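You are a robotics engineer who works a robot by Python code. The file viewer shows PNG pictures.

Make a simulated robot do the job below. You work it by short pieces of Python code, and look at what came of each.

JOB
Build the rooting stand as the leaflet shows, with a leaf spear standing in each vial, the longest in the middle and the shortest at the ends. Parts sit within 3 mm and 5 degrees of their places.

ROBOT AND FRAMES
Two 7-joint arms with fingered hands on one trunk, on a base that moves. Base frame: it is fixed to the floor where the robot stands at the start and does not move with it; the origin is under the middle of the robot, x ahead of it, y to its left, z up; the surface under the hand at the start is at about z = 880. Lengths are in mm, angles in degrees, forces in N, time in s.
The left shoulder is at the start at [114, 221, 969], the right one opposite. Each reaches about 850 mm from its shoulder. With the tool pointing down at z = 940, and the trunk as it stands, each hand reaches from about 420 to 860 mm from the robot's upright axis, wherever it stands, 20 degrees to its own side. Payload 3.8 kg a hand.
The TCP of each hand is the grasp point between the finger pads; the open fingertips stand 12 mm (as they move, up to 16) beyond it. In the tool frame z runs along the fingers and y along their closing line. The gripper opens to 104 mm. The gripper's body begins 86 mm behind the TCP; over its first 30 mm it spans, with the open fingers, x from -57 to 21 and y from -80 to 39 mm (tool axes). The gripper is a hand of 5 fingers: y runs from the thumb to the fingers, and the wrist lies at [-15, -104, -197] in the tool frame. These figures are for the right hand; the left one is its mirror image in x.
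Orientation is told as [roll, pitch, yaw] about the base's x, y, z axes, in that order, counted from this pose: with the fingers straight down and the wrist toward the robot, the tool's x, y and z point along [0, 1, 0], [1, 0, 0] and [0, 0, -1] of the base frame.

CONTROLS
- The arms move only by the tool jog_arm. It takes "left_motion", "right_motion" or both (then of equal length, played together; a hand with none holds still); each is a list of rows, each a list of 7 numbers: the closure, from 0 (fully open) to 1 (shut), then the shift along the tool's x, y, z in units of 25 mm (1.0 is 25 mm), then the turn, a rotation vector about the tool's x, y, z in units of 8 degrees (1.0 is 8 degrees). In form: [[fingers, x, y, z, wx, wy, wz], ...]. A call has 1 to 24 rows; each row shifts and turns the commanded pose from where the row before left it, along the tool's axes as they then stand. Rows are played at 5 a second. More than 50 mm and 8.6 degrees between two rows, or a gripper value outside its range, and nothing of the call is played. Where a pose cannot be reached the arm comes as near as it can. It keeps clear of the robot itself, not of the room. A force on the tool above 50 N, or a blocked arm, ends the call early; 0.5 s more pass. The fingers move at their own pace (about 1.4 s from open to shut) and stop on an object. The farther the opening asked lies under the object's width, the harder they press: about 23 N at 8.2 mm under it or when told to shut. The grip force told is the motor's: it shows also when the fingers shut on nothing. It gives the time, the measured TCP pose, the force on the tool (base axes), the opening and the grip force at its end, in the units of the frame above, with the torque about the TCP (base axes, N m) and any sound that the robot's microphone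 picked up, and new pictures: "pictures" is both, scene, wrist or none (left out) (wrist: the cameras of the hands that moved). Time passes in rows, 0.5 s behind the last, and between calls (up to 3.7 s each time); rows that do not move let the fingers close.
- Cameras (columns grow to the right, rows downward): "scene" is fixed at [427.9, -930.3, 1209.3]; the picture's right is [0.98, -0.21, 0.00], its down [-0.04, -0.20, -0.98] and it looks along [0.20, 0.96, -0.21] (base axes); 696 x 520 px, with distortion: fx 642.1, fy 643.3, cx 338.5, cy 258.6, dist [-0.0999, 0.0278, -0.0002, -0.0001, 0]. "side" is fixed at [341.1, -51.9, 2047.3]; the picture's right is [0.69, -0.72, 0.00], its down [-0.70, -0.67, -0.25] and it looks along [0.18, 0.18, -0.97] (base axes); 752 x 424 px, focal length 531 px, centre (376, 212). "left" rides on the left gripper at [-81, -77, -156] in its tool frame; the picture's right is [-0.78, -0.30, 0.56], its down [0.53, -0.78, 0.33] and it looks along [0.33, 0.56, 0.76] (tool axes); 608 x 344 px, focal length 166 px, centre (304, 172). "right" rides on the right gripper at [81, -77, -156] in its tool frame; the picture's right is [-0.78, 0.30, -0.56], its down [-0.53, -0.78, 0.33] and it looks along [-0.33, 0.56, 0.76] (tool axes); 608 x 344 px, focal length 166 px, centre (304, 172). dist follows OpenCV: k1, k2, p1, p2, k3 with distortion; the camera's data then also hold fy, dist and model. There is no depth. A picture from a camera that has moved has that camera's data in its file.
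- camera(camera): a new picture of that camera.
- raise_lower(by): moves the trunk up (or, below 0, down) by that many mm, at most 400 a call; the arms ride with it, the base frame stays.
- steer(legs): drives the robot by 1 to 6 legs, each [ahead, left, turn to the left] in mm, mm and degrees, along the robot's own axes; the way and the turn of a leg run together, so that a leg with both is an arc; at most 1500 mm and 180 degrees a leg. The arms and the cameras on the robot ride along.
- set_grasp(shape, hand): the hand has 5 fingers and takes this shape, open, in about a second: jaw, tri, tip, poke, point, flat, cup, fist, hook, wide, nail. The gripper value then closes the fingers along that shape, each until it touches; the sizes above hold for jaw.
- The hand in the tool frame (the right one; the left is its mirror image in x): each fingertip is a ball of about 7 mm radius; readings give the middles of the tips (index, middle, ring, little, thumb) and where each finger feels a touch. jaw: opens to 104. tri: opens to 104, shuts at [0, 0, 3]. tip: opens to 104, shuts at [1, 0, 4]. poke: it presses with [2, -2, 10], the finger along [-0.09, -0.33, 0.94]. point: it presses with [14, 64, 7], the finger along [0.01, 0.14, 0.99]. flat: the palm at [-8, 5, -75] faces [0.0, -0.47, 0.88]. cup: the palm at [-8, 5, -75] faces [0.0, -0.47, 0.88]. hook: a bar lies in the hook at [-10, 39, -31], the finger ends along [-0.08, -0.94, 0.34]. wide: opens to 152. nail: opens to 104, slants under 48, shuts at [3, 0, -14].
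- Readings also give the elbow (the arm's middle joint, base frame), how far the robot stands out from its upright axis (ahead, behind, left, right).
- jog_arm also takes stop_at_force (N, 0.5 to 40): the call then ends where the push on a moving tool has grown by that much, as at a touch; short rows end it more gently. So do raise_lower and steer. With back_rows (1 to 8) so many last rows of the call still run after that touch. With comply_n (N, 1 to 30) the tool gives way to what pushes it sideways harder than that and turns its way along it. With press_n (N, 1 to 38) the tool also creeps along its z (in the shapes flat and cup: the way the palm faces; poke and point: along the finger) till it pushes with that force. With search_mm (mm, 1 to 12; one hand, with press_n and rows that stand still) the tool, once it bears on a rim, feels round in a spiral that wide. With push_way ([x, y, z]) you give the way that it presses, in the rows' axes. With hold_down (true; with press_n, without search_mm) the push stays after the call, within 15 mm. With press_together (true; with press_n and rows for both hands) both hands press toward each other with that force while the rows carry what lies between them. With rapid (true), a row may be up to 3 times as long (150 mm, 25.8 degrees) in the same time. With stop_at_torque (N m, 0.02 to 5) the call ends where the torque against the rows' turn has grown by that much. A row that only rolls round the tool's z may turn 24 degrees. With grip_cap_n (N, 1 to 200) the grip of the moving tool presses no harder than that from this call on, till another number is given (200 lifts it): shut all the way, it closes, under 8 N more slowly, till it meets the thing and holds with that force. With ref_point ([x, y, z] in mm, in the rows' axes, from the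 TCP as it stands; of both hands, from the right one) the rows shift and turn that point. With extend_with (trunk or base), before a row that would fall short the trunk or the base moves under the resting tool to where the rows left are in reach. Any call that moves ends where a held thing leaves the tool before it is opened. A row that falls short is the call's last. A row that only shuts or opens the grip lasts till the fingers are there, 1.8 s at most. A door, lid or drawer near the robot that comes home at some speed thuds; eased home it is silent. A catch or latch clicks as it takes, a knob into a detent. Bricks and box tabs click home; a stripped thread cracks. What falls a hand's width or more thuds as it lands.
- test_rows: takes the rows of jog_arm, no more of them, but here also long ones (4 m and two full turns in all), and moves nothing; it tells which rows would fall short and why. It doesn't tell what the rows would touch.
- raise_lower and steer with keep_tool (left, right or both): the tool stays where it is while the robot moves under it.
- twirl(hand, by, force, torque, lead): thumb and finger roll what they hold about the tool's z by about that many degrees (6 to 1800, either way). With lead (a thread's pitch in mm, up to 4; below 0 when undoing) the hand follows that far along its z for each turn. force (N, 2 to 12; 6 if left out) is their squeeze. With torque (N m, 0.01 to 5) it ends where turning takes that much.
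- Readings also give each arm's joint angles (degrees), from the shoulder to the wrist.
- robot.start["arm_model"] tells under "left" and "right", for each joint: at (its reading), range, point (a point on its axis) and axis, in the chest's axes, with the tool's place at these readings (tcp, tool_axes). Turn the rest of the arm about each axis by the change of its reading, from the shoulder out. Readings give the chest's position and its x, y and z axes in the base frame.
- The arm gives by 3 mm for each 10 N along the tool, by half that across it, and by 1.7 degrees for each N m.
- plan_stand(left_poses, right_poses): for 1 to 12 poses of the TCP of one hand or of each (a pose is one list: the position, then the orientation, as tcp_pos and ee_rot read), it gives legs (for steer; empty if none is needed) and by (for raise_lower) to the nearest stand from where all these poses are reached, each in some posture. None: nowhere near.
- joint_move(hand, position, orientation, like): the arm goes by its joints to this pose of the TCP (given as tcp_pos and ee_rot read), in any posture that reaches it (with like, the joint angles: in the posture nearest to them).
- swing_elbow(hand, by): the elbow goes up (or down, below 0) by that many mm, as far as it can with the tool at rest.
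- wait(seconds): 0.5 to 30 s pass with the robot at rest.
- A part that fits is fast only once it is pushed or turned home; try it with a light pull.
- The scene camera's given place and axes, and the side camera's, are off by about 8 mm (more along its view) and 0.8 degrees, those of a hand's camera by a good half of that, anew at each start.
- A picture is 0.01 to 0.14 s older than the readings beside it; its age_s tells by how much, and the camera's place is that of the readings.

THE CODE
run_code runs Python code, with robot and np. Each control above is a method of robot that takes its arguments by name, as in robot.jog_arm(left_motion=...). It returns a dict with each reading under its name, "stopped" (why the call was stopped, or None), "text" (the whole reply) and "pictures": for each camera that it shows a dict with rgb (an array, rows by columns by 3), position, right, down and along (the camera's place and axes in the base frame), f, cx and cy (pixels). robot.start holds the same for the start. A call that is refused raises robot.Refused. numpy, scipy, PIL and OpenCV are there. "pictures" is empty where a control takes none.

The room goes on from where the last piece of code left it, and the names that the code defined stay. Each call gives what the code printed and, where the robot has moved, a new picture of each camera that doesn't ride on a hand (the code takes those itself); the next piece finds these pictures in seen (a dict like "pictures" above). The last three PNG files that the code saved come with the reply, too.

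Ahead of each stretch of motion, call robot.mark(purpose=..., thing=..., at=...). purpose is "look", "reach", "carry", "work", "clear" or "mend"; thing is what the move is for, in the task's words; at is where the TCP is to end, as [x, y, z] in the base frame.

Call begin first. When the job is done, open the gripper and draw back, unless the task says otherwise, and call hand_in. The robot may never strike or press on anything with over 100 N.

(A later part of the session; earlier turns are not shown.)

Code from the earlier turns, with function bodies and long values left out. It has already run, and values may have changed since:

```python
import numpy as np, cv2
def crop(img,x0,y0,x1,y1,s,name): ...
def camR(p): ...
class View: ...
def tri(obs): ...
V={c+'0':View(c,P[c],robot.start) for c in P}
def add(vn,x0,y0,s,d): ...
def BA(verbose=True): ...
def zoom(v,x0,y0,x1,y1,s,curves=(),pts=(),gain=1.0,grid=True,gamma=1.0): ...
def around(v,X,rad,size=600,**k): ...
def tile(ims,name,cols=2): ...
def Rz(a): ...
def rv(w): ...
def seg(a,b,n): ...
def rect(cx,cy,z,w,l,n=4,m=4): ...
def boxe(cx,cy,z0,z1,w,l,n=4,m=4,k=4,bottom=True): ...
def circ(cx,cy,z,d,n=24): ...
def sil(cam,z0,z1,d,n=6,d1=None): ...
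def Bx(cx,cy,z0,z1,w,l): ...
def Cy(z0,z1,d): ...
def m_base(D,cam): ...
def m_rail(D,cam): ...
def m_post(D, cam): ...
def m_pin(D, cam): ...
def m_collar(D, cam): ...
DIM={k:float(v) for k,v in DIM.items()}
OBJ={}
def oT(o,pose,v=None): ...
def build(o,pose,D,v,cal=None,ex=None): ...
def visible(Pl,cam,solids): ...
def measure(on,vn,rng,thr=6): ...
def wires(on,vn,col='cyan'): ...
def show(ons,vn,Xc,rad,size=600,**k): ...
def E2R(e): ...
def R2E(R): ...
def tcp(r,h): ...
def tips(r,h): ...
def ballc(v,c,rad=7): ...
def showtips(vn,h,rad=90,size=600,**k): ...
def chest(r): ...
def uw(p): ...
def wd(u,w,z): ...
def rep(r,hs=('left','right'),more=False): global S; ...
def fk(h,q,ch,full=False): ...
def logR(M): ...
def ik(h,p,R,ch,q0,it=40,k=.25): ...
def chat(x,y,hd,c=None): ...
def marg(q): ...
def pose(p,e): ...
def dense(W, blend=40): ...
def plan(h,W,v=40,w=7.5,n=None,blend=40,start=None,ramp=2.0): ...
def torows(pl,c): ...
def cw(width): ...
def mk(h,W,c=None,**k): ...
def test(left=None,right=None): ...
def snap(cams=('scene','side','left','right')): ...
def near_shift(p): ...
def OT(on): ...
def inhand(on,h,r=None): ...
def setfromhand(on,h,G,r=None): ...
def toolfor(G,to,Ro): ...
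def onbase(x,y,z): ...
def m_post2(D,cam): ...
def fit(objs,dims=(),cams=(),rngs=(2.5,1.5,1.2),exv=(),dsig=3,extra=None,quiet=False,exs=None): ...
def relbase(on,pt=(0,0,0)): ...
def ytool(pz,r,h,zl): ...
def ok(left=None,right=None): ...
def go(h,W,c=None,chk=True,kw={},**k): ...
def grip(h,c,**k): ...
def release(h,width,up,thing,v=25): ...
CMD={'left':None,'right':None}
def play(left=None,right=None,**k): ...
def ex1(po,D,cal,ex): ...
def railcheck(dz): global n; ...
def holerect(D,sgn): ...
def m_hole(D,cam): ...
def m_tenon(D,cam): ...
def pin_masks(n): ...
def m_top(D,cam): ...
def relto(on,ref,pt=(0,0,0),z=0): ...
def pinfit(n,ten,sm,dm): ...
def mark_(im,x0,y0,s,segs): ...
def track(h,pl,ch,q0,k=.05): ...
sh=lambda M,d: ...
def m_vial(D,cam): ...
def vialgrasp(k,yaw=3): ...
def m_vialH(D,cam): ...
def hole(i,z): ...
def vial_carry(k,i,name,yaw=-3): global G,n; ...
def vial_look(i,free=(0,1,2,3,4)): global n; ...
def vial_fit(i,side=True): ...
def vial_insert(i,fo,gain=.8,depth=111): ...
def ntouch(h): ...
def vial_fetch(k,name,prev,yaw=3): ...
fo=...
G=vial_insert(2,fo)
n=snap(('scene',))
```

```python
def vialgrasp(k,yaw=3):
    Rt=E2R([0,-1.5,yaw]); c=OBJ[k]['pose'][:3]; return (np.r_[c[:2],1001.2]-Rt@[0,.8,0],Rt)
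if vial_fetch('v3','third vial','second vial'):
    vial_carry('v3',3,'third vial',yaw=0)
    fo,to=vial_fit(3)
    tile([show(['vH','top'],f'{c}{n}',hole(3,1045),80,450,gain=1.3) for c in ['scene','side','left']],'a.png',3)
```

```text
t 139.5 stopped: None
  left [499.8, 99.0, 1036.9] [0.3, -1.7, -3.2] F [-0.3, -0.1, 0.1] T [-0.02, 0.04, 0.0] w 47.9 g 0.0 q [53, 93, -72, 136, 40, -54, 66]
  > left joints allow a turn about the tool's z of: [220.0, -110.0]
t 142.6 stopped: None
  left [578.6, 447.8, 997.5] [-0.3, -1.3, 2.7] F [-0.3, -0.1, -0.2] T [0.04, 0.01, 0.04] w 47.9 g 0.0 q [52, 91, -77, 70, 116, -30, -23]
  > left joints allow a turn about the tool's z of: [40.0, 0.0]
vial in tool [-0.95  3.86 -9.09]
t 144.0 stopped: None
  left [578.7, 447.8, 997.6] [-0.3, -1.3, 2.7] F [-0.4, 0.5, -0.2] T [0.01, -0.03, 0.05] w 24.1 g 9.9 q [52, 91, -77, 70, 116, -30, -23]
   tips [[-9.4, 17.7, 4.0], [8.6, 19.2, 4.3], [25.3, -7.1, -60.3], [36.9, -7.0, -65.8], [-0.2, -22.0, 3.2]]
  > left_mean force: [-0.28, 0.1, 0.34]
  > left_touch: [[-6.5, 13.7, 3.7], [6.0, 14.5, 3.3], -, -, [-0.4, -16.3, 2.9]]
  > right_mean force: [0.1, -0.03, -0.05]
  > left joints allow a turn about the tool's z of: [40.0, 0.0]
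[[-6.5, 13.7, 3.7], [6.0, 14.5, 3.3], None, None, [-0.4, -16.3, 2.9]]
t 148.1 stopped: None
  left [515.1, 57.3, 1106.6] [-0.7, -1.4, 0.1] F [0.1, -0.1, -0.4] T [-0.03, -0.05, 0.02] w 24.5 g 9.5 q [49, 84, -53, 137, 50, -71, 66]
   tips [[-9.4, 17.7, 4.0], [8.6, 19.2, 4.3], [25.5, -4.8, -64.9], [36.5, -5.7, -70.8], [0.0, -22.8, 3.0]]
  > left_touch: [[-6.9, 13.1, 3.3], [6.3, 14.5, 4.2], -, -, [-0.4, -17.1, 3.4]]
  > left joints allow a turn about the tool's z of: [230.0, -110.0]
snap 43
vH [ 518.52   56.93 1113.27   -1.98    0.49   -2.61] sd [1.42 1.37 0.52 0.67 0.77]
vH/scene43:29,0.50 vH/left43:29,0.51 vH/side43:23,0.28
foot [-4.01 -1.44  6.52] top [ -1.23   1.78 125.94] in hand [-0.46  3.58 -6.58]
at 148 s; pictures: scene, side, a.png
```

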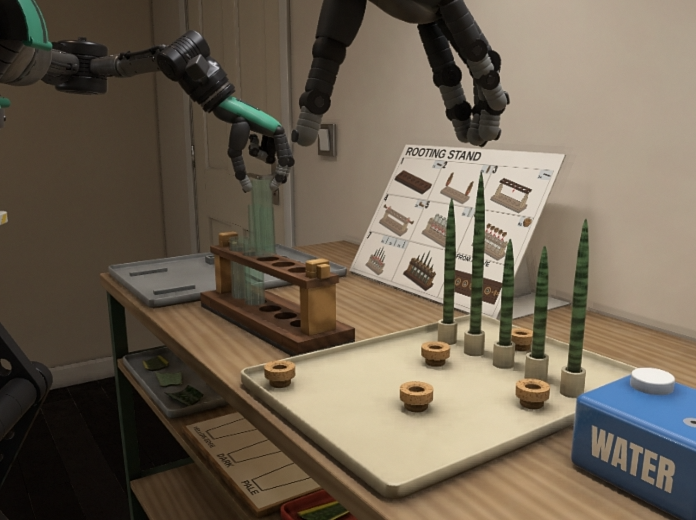

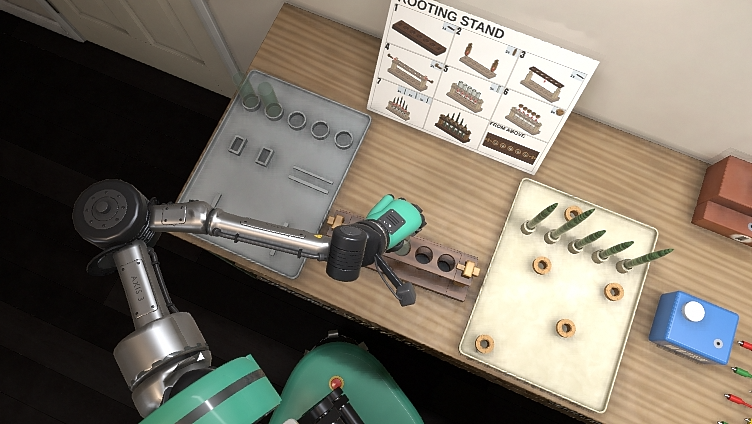

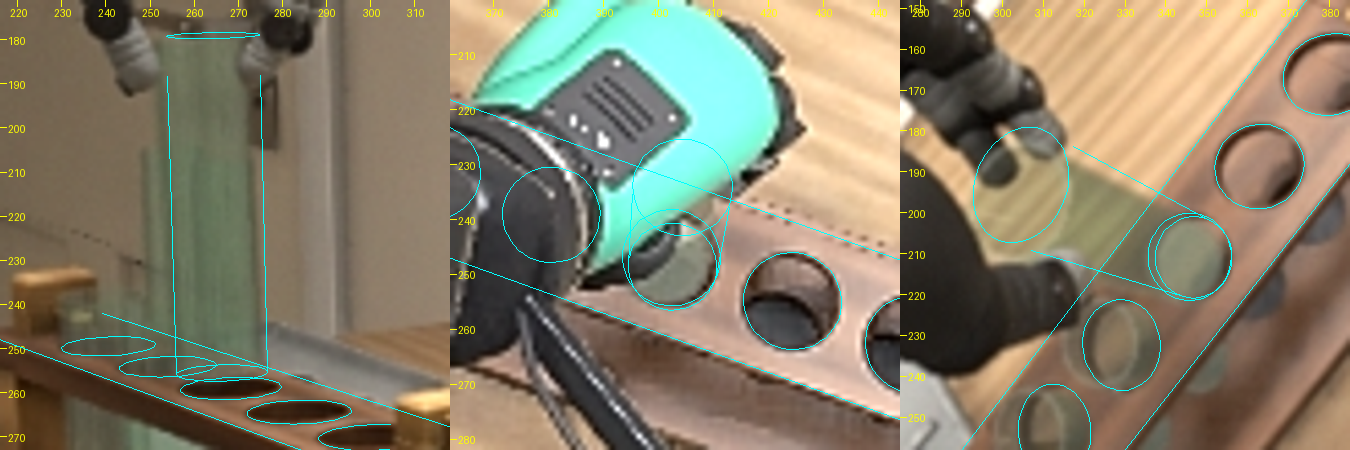

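```python
def vial_init():
    t=[x for x in S['left_touch'] if x is not None]; p,R=tcp(S,'left')
    T=np.array(S['left_fingertips'])[[0,1,4]]; c=np.array([T[:,0].mean(),((T[0,1]+T[1,1])/2+1.7+T[2,1])/2,0])
    Rv,tv=OT('vH'); foot=tv-Rv[:,2]*DIM['vl']; q=(tv-p)@R; top=p+R@np.r_[c[:2],q[2]]
    ax=(top-foot)/np.linalg.norm(top-foot); OBJ['vH']['pose']=np.r_[top,np.degrees(-np.arcsin(ax[1])),np.degrees(np.arcsin(ax[0])),0]
vial_init(); fo,to=vial_fit(3); fo,to=vial_fit(3)
tile([show(['vH','top'],f'{c}{n}',hole(3,1045),80,450,gain=1.3) for c in ['scene','side','left']],'a.png',3)
```

```text
vH [ 513.21   59.22 1112.33   -2.85   -1.73    0.  ] sd [0.64 0.63 0.46 0.37 0.38]
vH/scene43:44,0.35 vH/left43:46,0.39 vH/side43:23,0.51
foot [-4.28 -0.84  5.71] top [ -5.12   6.05 125.  ] in hand [ 1.85 -1.75 -5.8 ]
vH [ 513.38   59.14 1112.22   -2.7    -1.59    0.  ] sd [0.61 0.55 0.48 0.33 0.36]
vH/scene43:44,0.31 vH/left43:46,0.31 vH/side43:23,0.49
foot [-4.3  -0.58  5.57] top [ -5.     5.91 124.89] in hand [ 1.78 -1.58 -5.68]
at 148 s; pictures: a.png
```

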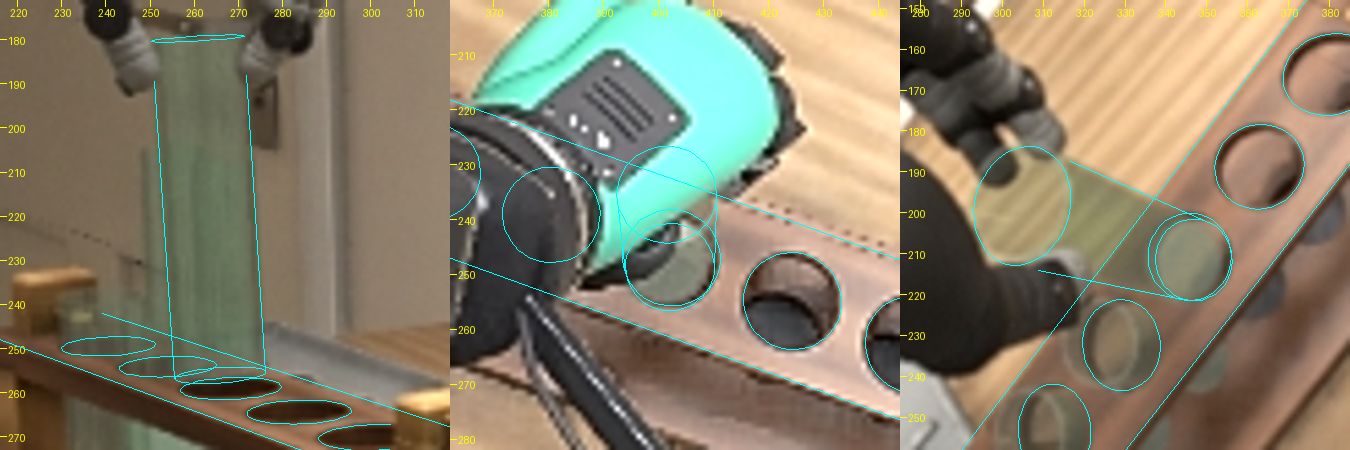

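```python
G=inhand('vH','left'); p,R=tcp(S,'left'); Rv,tv=OT('vH'); ax=Rv[:,2]; Rc=rv(np.degrees(np.cross(ax,[0,0,1]))*.9)
foot=tv-ax*DIM['vl']; f1=foot-np.r_[fo[:2]*.8,1.0]
play(mk('left',[(f1+Rc@(p-foot),Rc@R)],v=4,ramp=1))
vial_look(3); fo,to=vial_fit(3)
tile([show(['vH','top'],f'{c}{n}',hole(3,1045),80,450,gain=1.3) for c in ['scene','side','left']],'a.png',3)
```

```text
t 149.1 stopped: None
  left [521.4, 55.2, 1103.6] [2.1, 0.0, 0.0] F [0.5, 0.0, -0.9] T [-0.04, -0.01, -0.02] w 24.5 g 10.1 q [54, 80, -57, 135, 50, -76, 64]
  > left_touch: [[-7.1, 14.5, 4.6], [5.8, 13.9, 4.0], -, -, [-0.1, -16.3, 3.3]]
  > left joints allow a turn about the tool's z of: [220.0, -110.0]
snap 44
vH [ 518.81   54.33 1112.2     1.28   -0.72   -0.11] sd [0.59 0.42 0.41 0.28 0.36]
vH/scene44:44,0.25 vH/left44:44,0.22 vH/side44:23,0.40
foot [0.43 1.09 5.42] top [ -2.04  -0.71 124.88] in hand [-0.55 -2.59 -8.63]
at 149 s; pictures: scene, side, a.png
```

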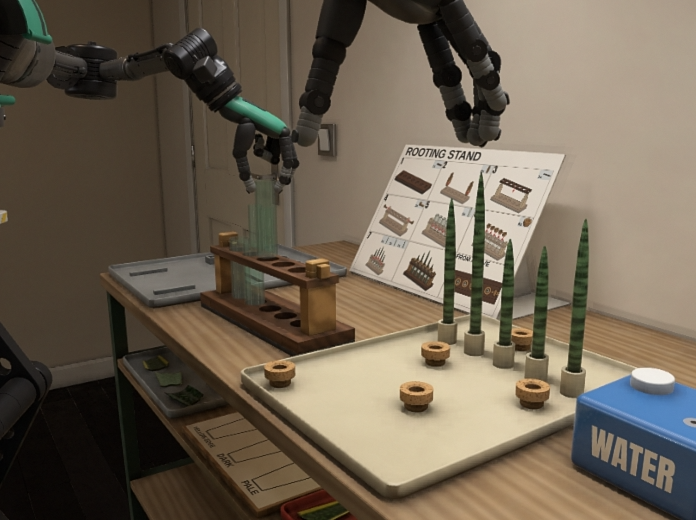

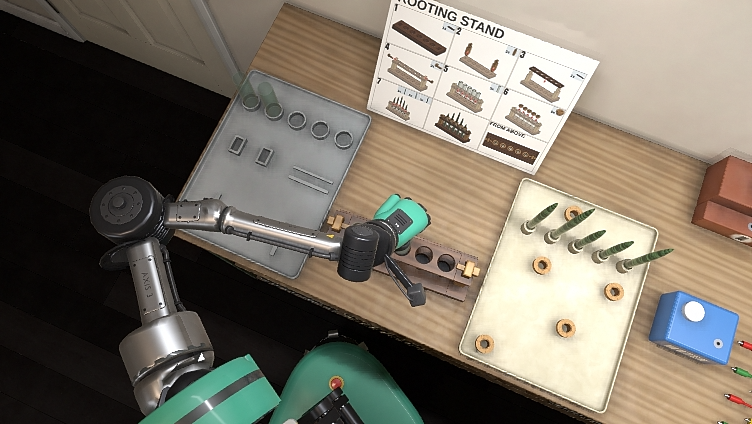

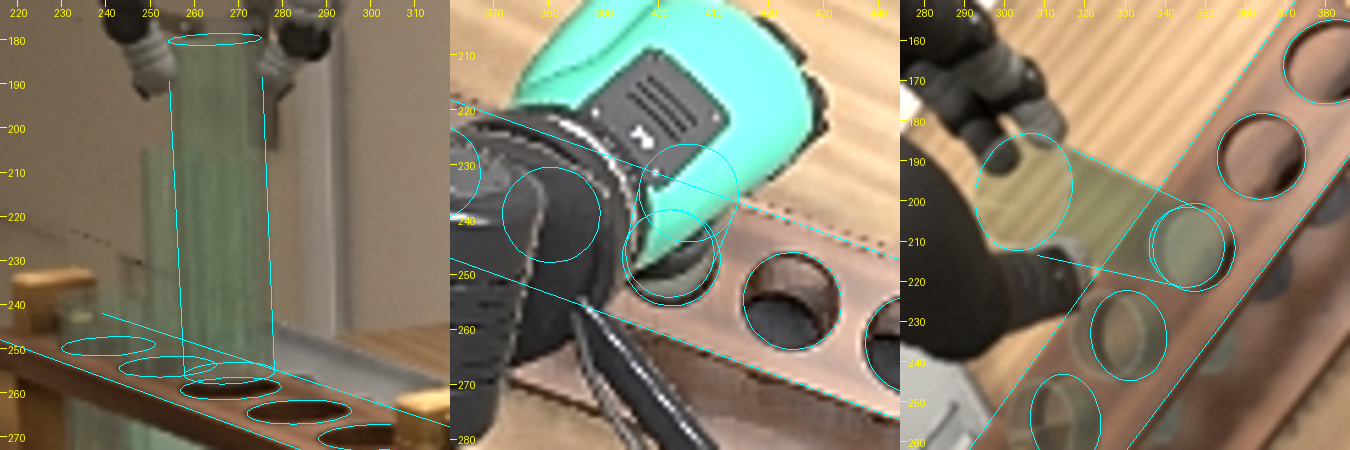

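```python
G=vial_insert(3,fo,gain=.5,depth=109)
n=snap(('scene',)); setfromhand('vH','left',G)
show(['vH'],f'scene{n}',hole(3,960),85,500,gain=1.5).save('a.png')
```

```text
t 154.5 stopped: stopped in row 16 (left hand): the force on the tool changed by as much as was asked; the commanded pose now lies on the row's line, as far along as the tool got
  left [522.1, 54.8, 1000.4] [1.1, 0.6, 0.1] F [-0.1, 0.3, 0.0] T [-0.01, -0.01, -0.02] w 25.0 g 10.5 q [43, 76, -64, 129, 34, -65, 70]
  > left_touch: [[-6.9, 13.3, 3.9], [6.1, 14.1, 3.3], -, -, [0.1, -18.1, 3.0]]
  > left joints allow a turn about the tool's z of: [220.0, -110.0]
  > stopped in row 16 (left hand): the force on the tool changed by as much as was asked; the commanded pose now lies on the row's line, as far along as the tool got
sank 103.19999999999993 foot z 889.5434702549088
snap 45
at 155 s; pictures: scene, side, a.png
```

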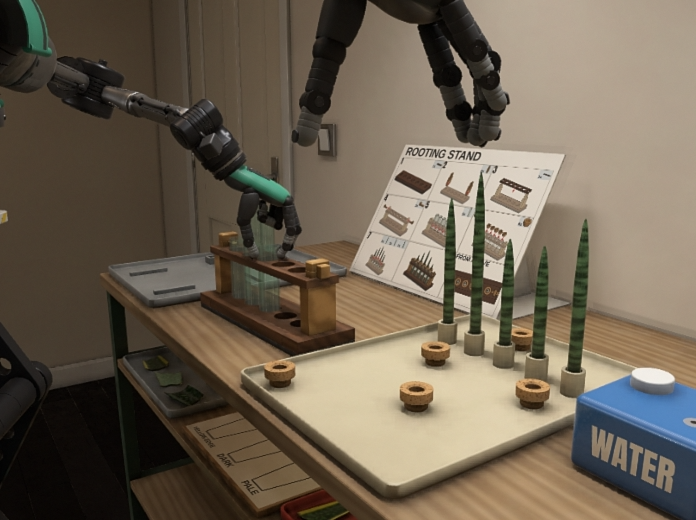

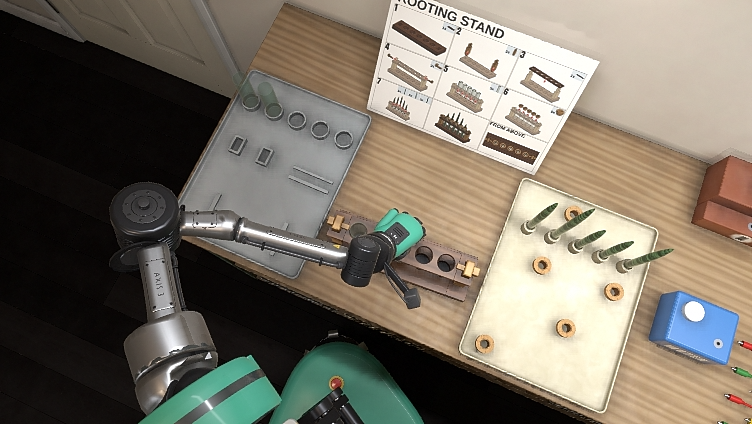

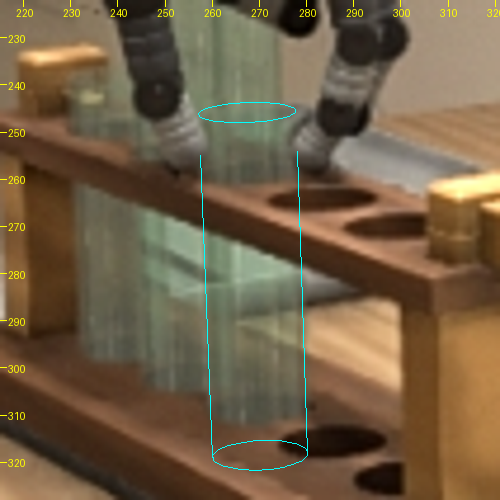

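```python
def trim_close(h,target,c,cpre,tol=1.3,**k):
    p,R=tcp(S,h); d=target-p; L=np.linalg.norm(d); print('residual',d)
    rows=[]
    if L>tol:
        d*=max(0,L-.9)/L; rows=[[cpre]+(R.T@d/25).tolist()+[0,0,0],[cpre,0,0,0,0,0,0]]
    return play(**{h:rows+[[c,0,0,0,0,0,0]]},more=True,**k)
def vial_fetch(k,name,prev,yaw=3):
    release('left',48,32,prev,v=20)
    g=vialgrasp(k,yaw); g=(g[0]+[0,0,.6],g[1])
    robot.mark(purpose='reach',thing=name,at=g[0].tolist())
    go('left',[(np.r_[g[0][:2],1052],g[1]),(g[0]+[0,0,1],g[1])],v=[42,16],blend=22)
    trim_close('left',g[0],.85,cw(41)); CMD['left']=None
    print('vial in tool',inhand(k,'left')[1])
    return S['left_finger_force']>6 and 22<S['left_width']<34
if vial_fetch('v2','fourth vial','third vial',yaw=8):
    vial_carry('v2',4,'fourth vial',yaw=3)
    vial_init(); fo,to=vial_fit(4)
    tile([show(['vH','top'],f'{c}{n}',hole(4,1045),80,450,gain=1.3) for c in ['scene','side','left']],'a.png',3)
```

```text
t 156.9 stopped: None
  left [520.4, 56.5, 1031.4] [1.1, 0.6, 0.0] F [0.5, 0.5, 0.4] T [0.0, 0.05, -0.02] w 47.1 g 0.0 q [46, 78, -62, 131, 39, -68, 68]
  > left joints allow a turn about the tool's z of: [220.0, -110.0]
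t 160.4 stopped: None
  left [562.2, 502.8, 1003.8] [-0.2, -1.4, 7.8] F [-0.5, -0.5, 0.3] T [0.01, 0.0, 0.01] w 47.1 g 0.1 q [45, 91, -70, 61, 124, -32, -30]
  > left joints allow a turn about the tool's z of: [30.0, 0.0]
residual [-1.47  1.07 -2.02]
t 162.2 stopped: None
  left [560.9, 503.6, 1002.1] [-0.2, -1.4, 7.8] F [-0.5, 0.3, 0.5] T [0.03, 0.01, -0.01] w 29.5 g 9.5 q [45, 91, -71, 61, 124, -32, -30]
   tips [[-8.2, 20.9, 4.2], [8.2, 21.1, 3.0], [24.7, -7.6, -61.0], [36.0, -7.9, -66.6], [0.0, -19.5, 1.8]]
  > left_mean force: [-0.07, 0.05, 0.12]
  > left_touch: [[-5.7, 16.7, 2.9], [6.6, 16.9, 3.0], -, -, [-0.3, -15.6, 3.1]]
  > right_mean force: [-0.09, -0.14, 0.2]
  > left joints allow a turn about the tool's z of: [30.0, 0.0]
vial in tool [ 0.28  0.77 -3.89]
t 166.7 stopped: None
  left [540.5, 11.0, 1109.9] [-0.3, -1.6, 3.5] F [-0.2, -0.6, -1.4] T [0.04, -0.03, -0.01] w 29.0 g 9.8 q [48, 66, -49, 131, 43, -86, 67]
   tips [[-8.2, 20.9, 4.2], [8.2, 21.1, 3.0], [24.9, -5.2, -64.8], [36.5, -6.4, -71.4], [0.0, -19.5, 1.8]]
  > left_touch: [[-5.8, 16.8, 4.1], [7.1, 16.8, 2.1], -, -, [0.4, -15.0, 3.2]]
  > left joints allow a turn about the tool's z of: [230.0, -100.0]
snap 46
vH [ 542.87   12.52 1113.85   -0.01    0.12    0.  ] sd [0.55 0.5  0.42 0.36 0.37]
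vH/scene46:50,0.39 vH/left46:41,0.25 vH/side46:19,0.54
foot [ 2.43 -1.7   7.03] top [  2.67  -1.79 126.53] in hand [ 1.35  2.57 -3.89]
at 167 s; pictures: scene, side, a.png
```

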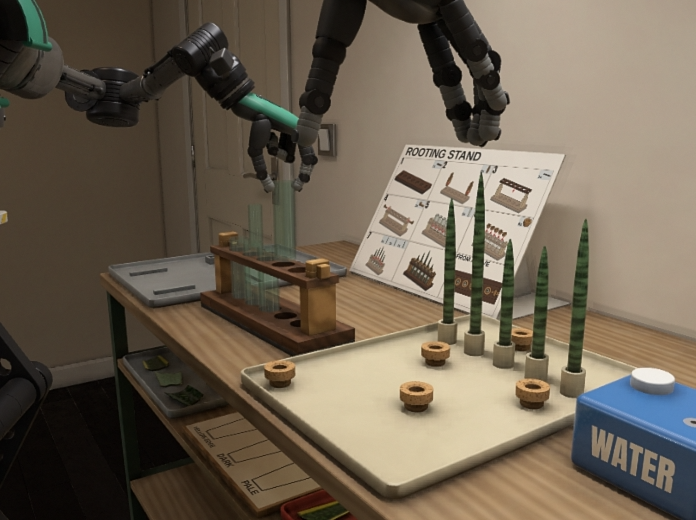

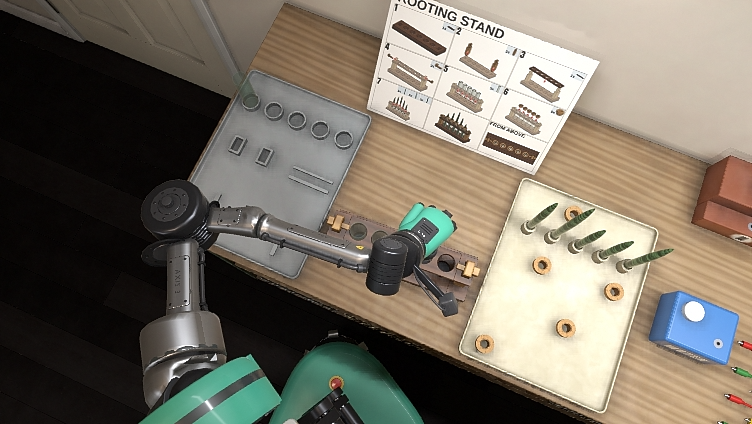

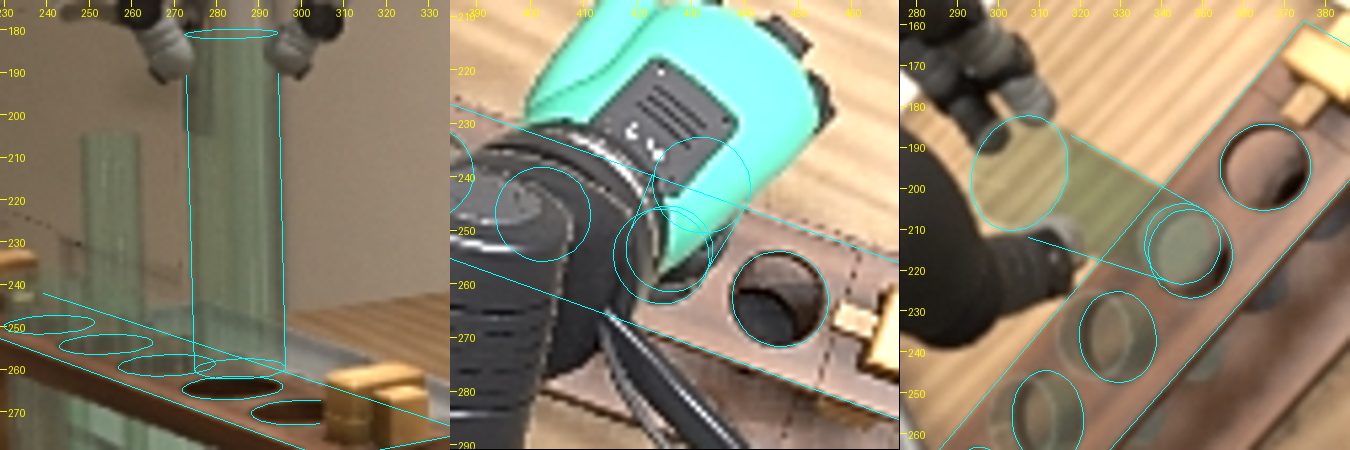

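```python
fo,to=vial_fit(4,side=False)
if np.linalg.norm(fo[:2])<4.5 and np.linalg.norm((to-fo)[:2])<3.5:
    G=vial_insert(4,fo,gain=.75)
    n=snap(('scene',)); setfromhand('vH','left',G)
    show(['vH'],f'scene{n}',hole(4,960),85,500,gain=1.5).save('a.png')
```

```text
vH [ 543.55   12.22 1113.7     0.9     0.31    0.  ] sd [0.5  0.48 0.42 0.45 0.34]
vH/scene46:46,0.31 vH/left46:43,0.23
foot [ 3.36 -0.37  6.89] top [  3.17  -2.35 126.37] in hand [ 1.01  3.23 -3.71]
t 172.2 stopped: stopped in row 17 (left hand): the force on the tool changed by as much as was asked; the commanded pose now lies on the row's line, as far along as the tool got
  left [539.5, 12.6, 1004.1] [-1.0, -1.9, 3.4] F [-0.4, 0.4, 0.0] T [-0.03, 0.01, 0.02] w 29.4 g 10.2 q [38, 66, -58, 126, 28, -73, 73]
  > left_touch: [[-6.8, 15.7, 3.2], [5.9, 17.1, 3.5], -, -, [-1.6, -15.2, 3.4]]
  > left joints allow a turn about the tool's z of: [230.0, -100.0]
  > stopped in row 17 (left hand): the force on the tool changed by as much as was asked; the commanded pose now lies on the row's line, as far along as the tool got
sank 105.80000000000007 foot z 888.4142830416431
snap 47
at 172 s; pictures: scene, side, a.png
```

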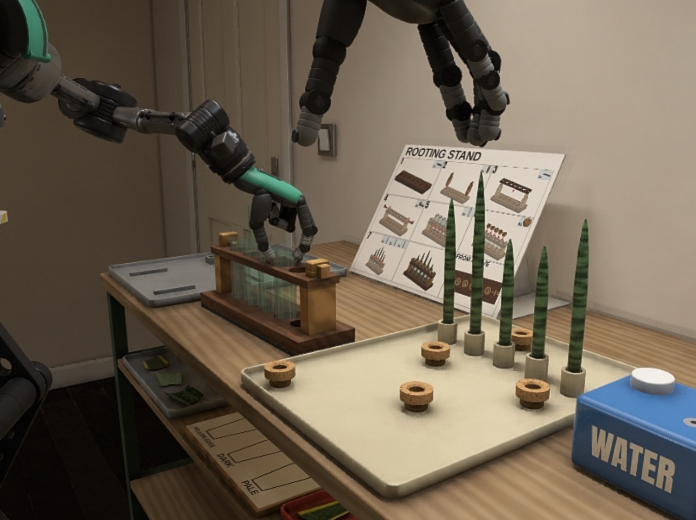

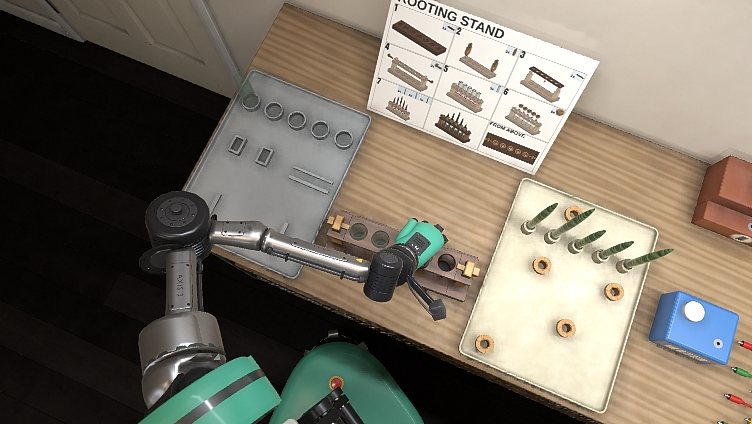

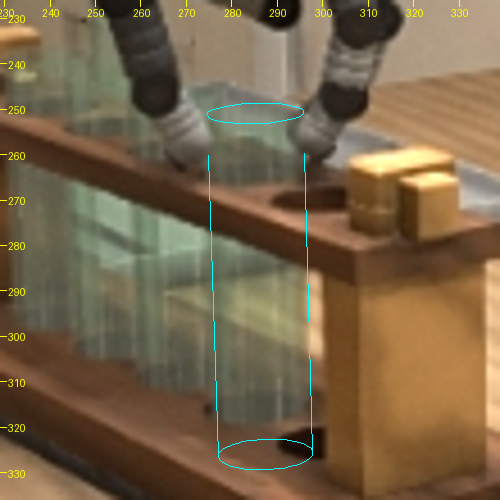

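```python
if vial_fetch('v1','fifth vial','fourth vial',yaw=14):
    vial_carry('v1',5,'fifth vial',yaw=8)
    vial_init(); fo,to=vial_fit(5,side=False)
    tile([show(['vH','top'],f'{c}{n}',hole(5,1045),80,450,gain=1.3) for c in ['scene','side','left']],'a.png',3)
```

```text
t 174.5 stopped: None
  left [539.5, 12.5, 1035.5] [-1.0, -1.9, 3.4] F [0.1, -0.2, -0.4] T [0.02, 0.01, -0.02] w 47.4 g 0.1 q [41, 67, -55, 129, 32, -76, 72]
  > left joints allow a turn about the tool's z of: [230.0, -100.0]
t 178.7 stopped: None
  left [538.4, 558.8, 1003.2] [0.1, -1.7, 14.0] F [-0.3, 0.2, 0.6] T [0.0, -0.01, -0.01] w 47.3 g 0.0 q [41, 90, -68, 51, 130, -34, -35]
  > left joints allow a turn about the tool's z of: [20.0, 0.0]
residual [ 0.66  0.67 -1.42]
t 180.7 stopped: None
  left [538.5, 558.9, 1003.2] [0.2, -1.7, 14.0] F [-0.1, 0.2, -0.4] T [0.01, -0.03, 0.01] w 28.8 g 10.1 q [41, 90, -68, 51, 130, -34, -35]
   tips [[-8.7, 21.0, 4.4], [8.8, 21.4, 4.5], [25.1, -7.1, -59.7], [35.8, -6.3, -66.0], [-0.6, -20.6, 1.2]]
  > left_mean force: [0.18, -0.17, 0.29]
  > left_touch: [[-4.9, 17.2, 3.7], [7.1, 16.1, 4.3], -, -, [-1.0, -16.1, 2.6]]
  > right_mean force: [-0.06, -0.51, 0.02]
  > left joints allow a turn about the tool's z of: [20.0, 0.0]
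vial in tool [ 0.43  1.56 -2.82]
t 185.6 stopped: None
  left [559.2, -29.2, 1113.3] [0.1, -1.5, 7.8] F [0.7, 1.2, -0.5] T [-0.01, -0.03, -0.01] w 28.4 g 10.1 q [47, 50, -46, 125, 34, -98, 67]
   tips [[-8.5, 20.4, 3.8], [8.8, 21.4, 4.5], [24.8, -5.2, -64.6], [36.9, -5.0, -70.2], [-1.1, -20.6, 2.6]]
  > left_touch: [[-6.1, 16.6, 4.1], [6.6, 15.4, 2.3], -, -, [-0.6, -15.4, 2.8]]
  > left joints allow a turn about the tool's z of: [230.0, -100.0]
snap 48
vH [ 559.8   -29.49 1113.99   -0.65   -0.47    0.  ] sd [0.44 0.42 0.35 0.32 0.3 ]
vH/scene48:47,0.20 vH/left48:46,0.20
foot [ 1.14 -1.74  7.17] top [  0.8   -0.11 126.66] in hand [-0.37  0.57 -0.67]
at 186 s; pictures: scene, side, a.png
```

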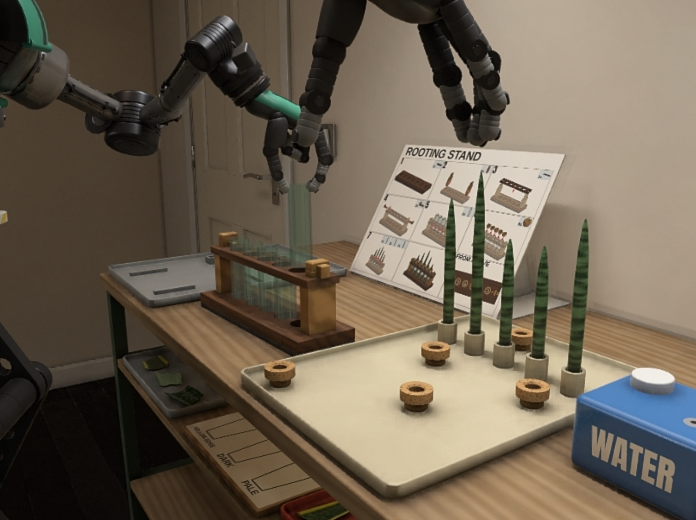

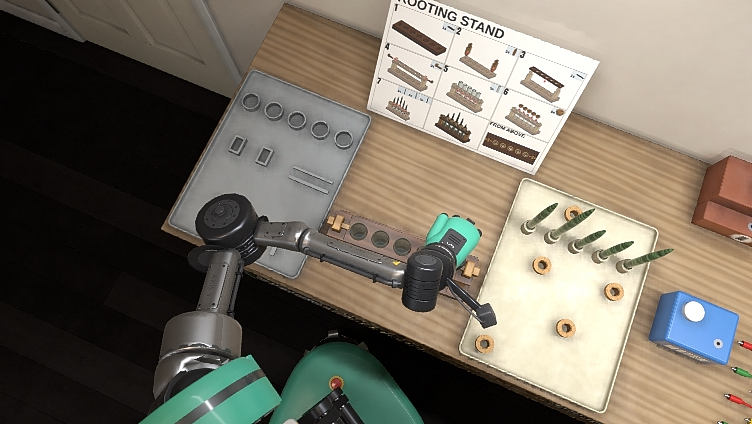

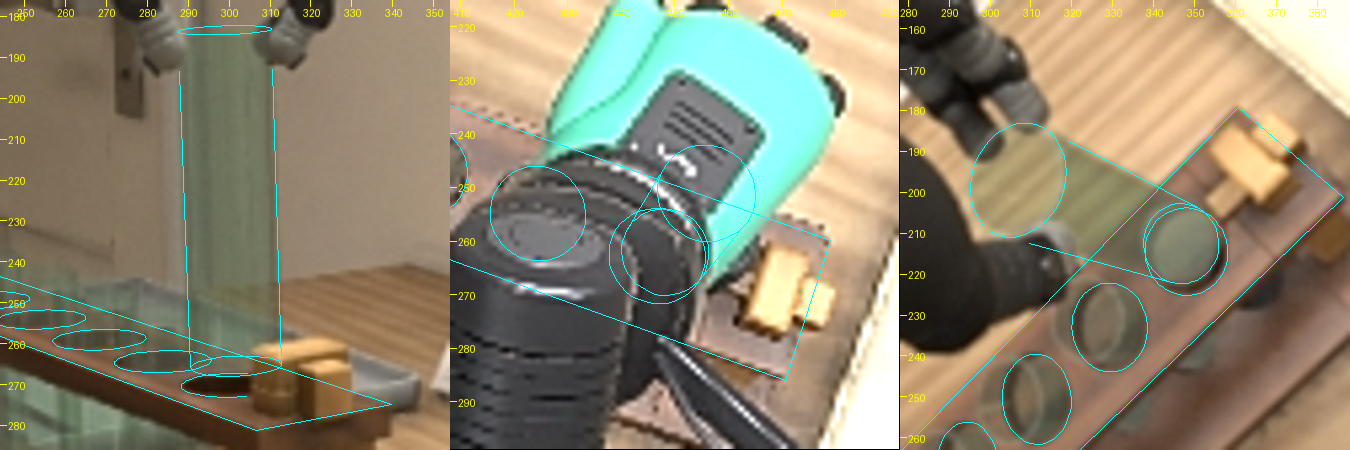

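```python
print(S['left_elbow'])
G=vial_insert(5,fo,gain=.7,depth=112)
print(S['left_elbow'],S['chest position'],S['robot x, y, heading'])
n=snap(('scene','right')); setfromhand('vH','left',G)
show(['vH'],f'scene{n}',hole(4,960),95,500,gain=1.5).save('a.png')
zoom(V[f'right{n}'],0,0,608,344,2.2).save('b.png')
```

```text
[310.8, 251.6, 1201.6]
t 191.0 stopped: stopped in row 17 (left hand): the force on the tool changed by as much as was asked; the commanded pose now lies on the row's line, as far along as the tool got
  left [558.6, -29.6, 1006.2] [0.7, -1.1, 7.9] F [0.2, -0.2, 1.3] T [-0.01, -0.01, -0.02] w 27.7 g 8.8 q [38, 50, -54, 120, 23, -86, 71]
  > left_touch: [[-7.9, 15.6, 3.9], [6.8, 17.0, 3.5], -, -, [-0.5, -15.2, 3.4]]
  > left joints allow a turn about the tool's z of: [230.0, -40.0]
  > stopped in row 17 (left hand): the force on the tool changed by as much as was asked; the commanded pose now lies on the row's line, as far along as the tool got
sank 107.09999999999991 foot z 887.3983384776017
[285.5, 254.5, 1174.7] [51.9, -149.6, 1326.1] [78.3, -151.6, -8.2]
snap 49
at 191 s; pictures: scene, side, a.png, b.png
```

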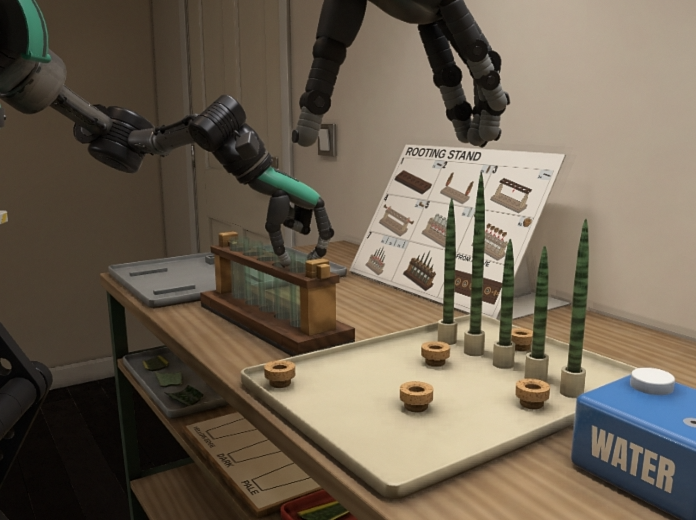

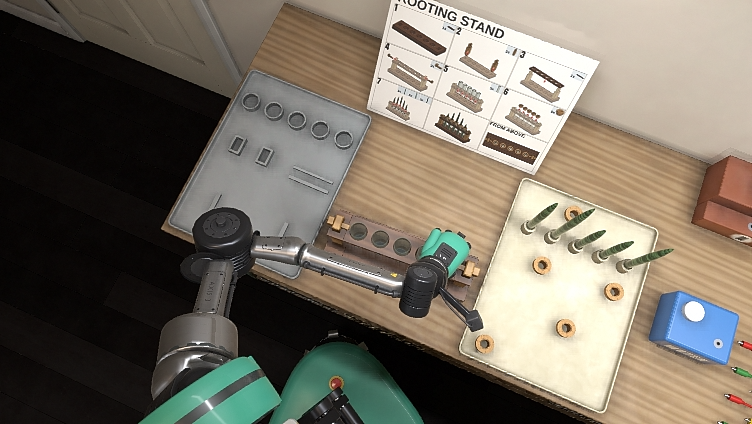

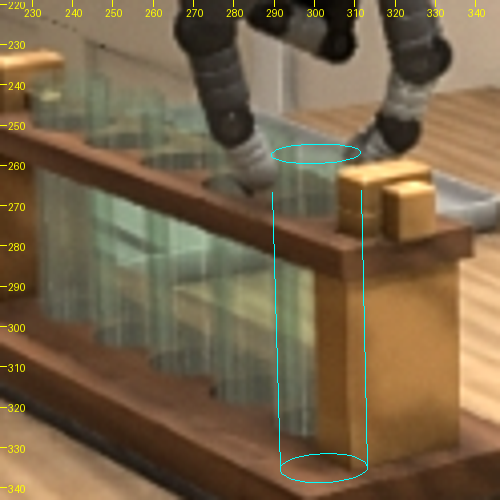

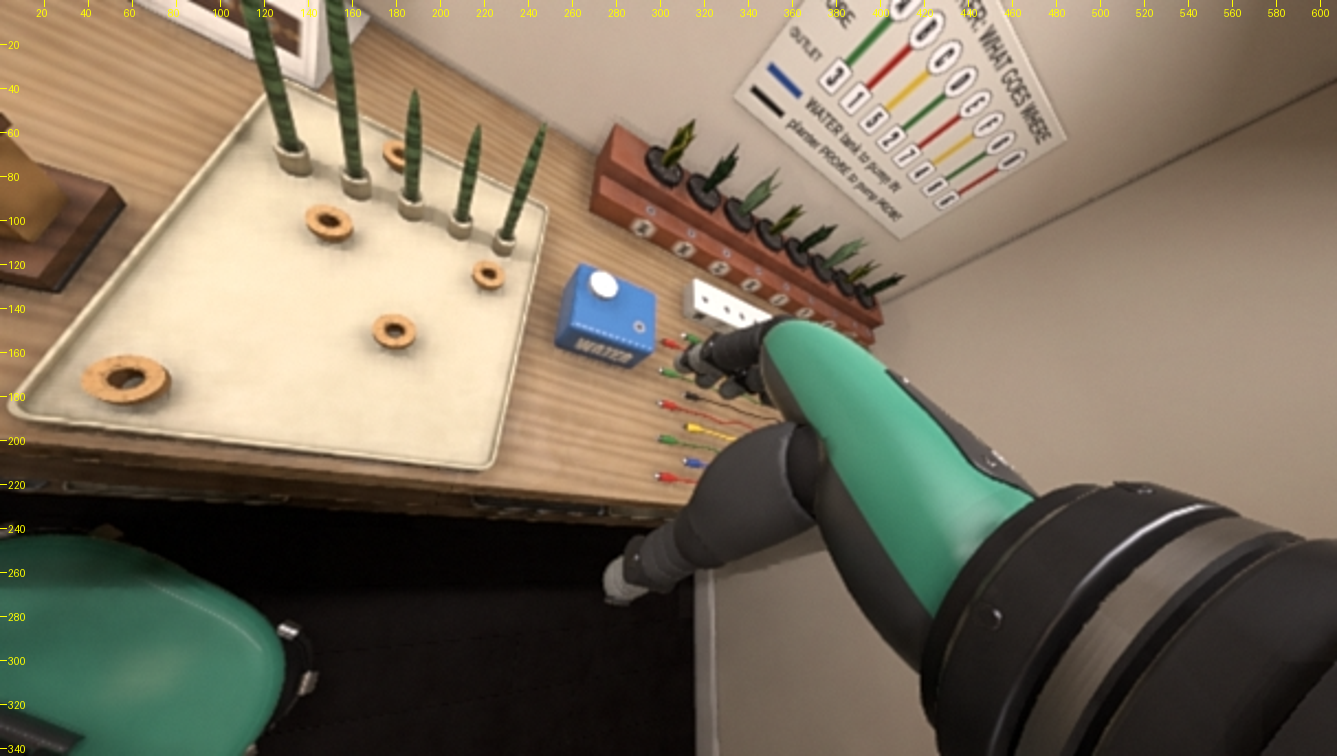

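```python
def handcaps(w=40,shape='tri'):   # right hand, tool frame
    t=w/2+7; ax=np.array([0,.6,.8]); W=np.array([-15,-104,-197.]); C=[]
    C+=[('wrist',W+ax*30,W+ax*62,36)]
    for x in(2,-16,-36): C+=[('palm',np.array([x*.6-6,-52,-124.]),np.array([x,8,-91.]),20)]
    kn=t*.55+24
    for x in(8.6,-8.6):
        C+=[('fing',np.array([x,18,-84.]),np.array([x,kn,-40.]),10),('fing',np.array([x,kn,-40.]),np.array([x,t+6,-12.]),9),('tip',np.array([x,t+6,-12.]),np.array([x,t,4.]),8)]
    for x in(-25,-41): C+=[('curl',np.array([x,18,-82.]),np.array([x,20,-40.]),10),('curl',np.array([x,20,-40.]),np.array([x,-6,-42.]),9)]
    C+=[('thumb',np.array([4,-36,-92.]),np.array([2,-t*.6-20,-60.]),18),('thumb',np.array([2,-t*.6-20,-55.]),np.array([0,-t-6,-16.]),12),('tip',np.array([0,-t-6,-16.]),np.array([0,-t,3.]),9)]
    C+=[('cam',np.array([84,-82,-163.]),np.array([85,-84,-166.]),22),('brk',np.array([84,-84,-168.]),np.array([10,-92,-185.]),13)]
    return C
def armcaps(h,q,ch,p=None,R=None,w=40):
    a,B,pts,ax=fk(h,q,ch,True)
    if p is None: p,R=a,B
    m=np.array([-1,1,1.]) if h=='left' else np.ones(3)
    C=[(nm,p+R@(A*m),p+R@(Bq*m),r) for nm,A,Bq,r in handcaps(w)]
    Wp=p+R@(np.array([-15,-104,-197.])*m); el=pts[3]; d=ax[4]*np.sign(ax[4]@(Wp-el))
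    C+=[('j6',Wp-ax[5]*26,Wp+ax[5]*26,36),('fore',Wp-d*20,Wp-d*170,24),('fore2',Wp-d*170,Wp-d*260,33),('elbow',el-ax[3]*10,el+ax[3]*10,62),('upper',el,pts[2],40)]
    return C
def capcurves(v,C):
    out=[];cam=v.pose()[1]
    for nm,A,B,r in C:
        out+=[ballc(v,A,r),ballc(v,B,r)]; s=np.cross(B-A+1e-6,A-cam); s*=r/np.linalg.norm(s); out+=[np.array([A+s,B+s]),np.array([A-s,B-s])]
    return out
def showarm(vn,h='left',rad=190,size=680):
    v=V[vn]; r=v.r; p,R=tcp(r,h); C=armcaps(h,r[h+'_joint angles'],chest(r),p,R,r[h+'_width']+3)
    return around(v,p+R@[0,-70,-130],rad,size,curves=capcurves(v,C),gain=1.5)
tile([showarm(v) for v in['scene17','scene4','side4','side17']],'a.png')
```

```text
at 191 s; pictures: a.png
```

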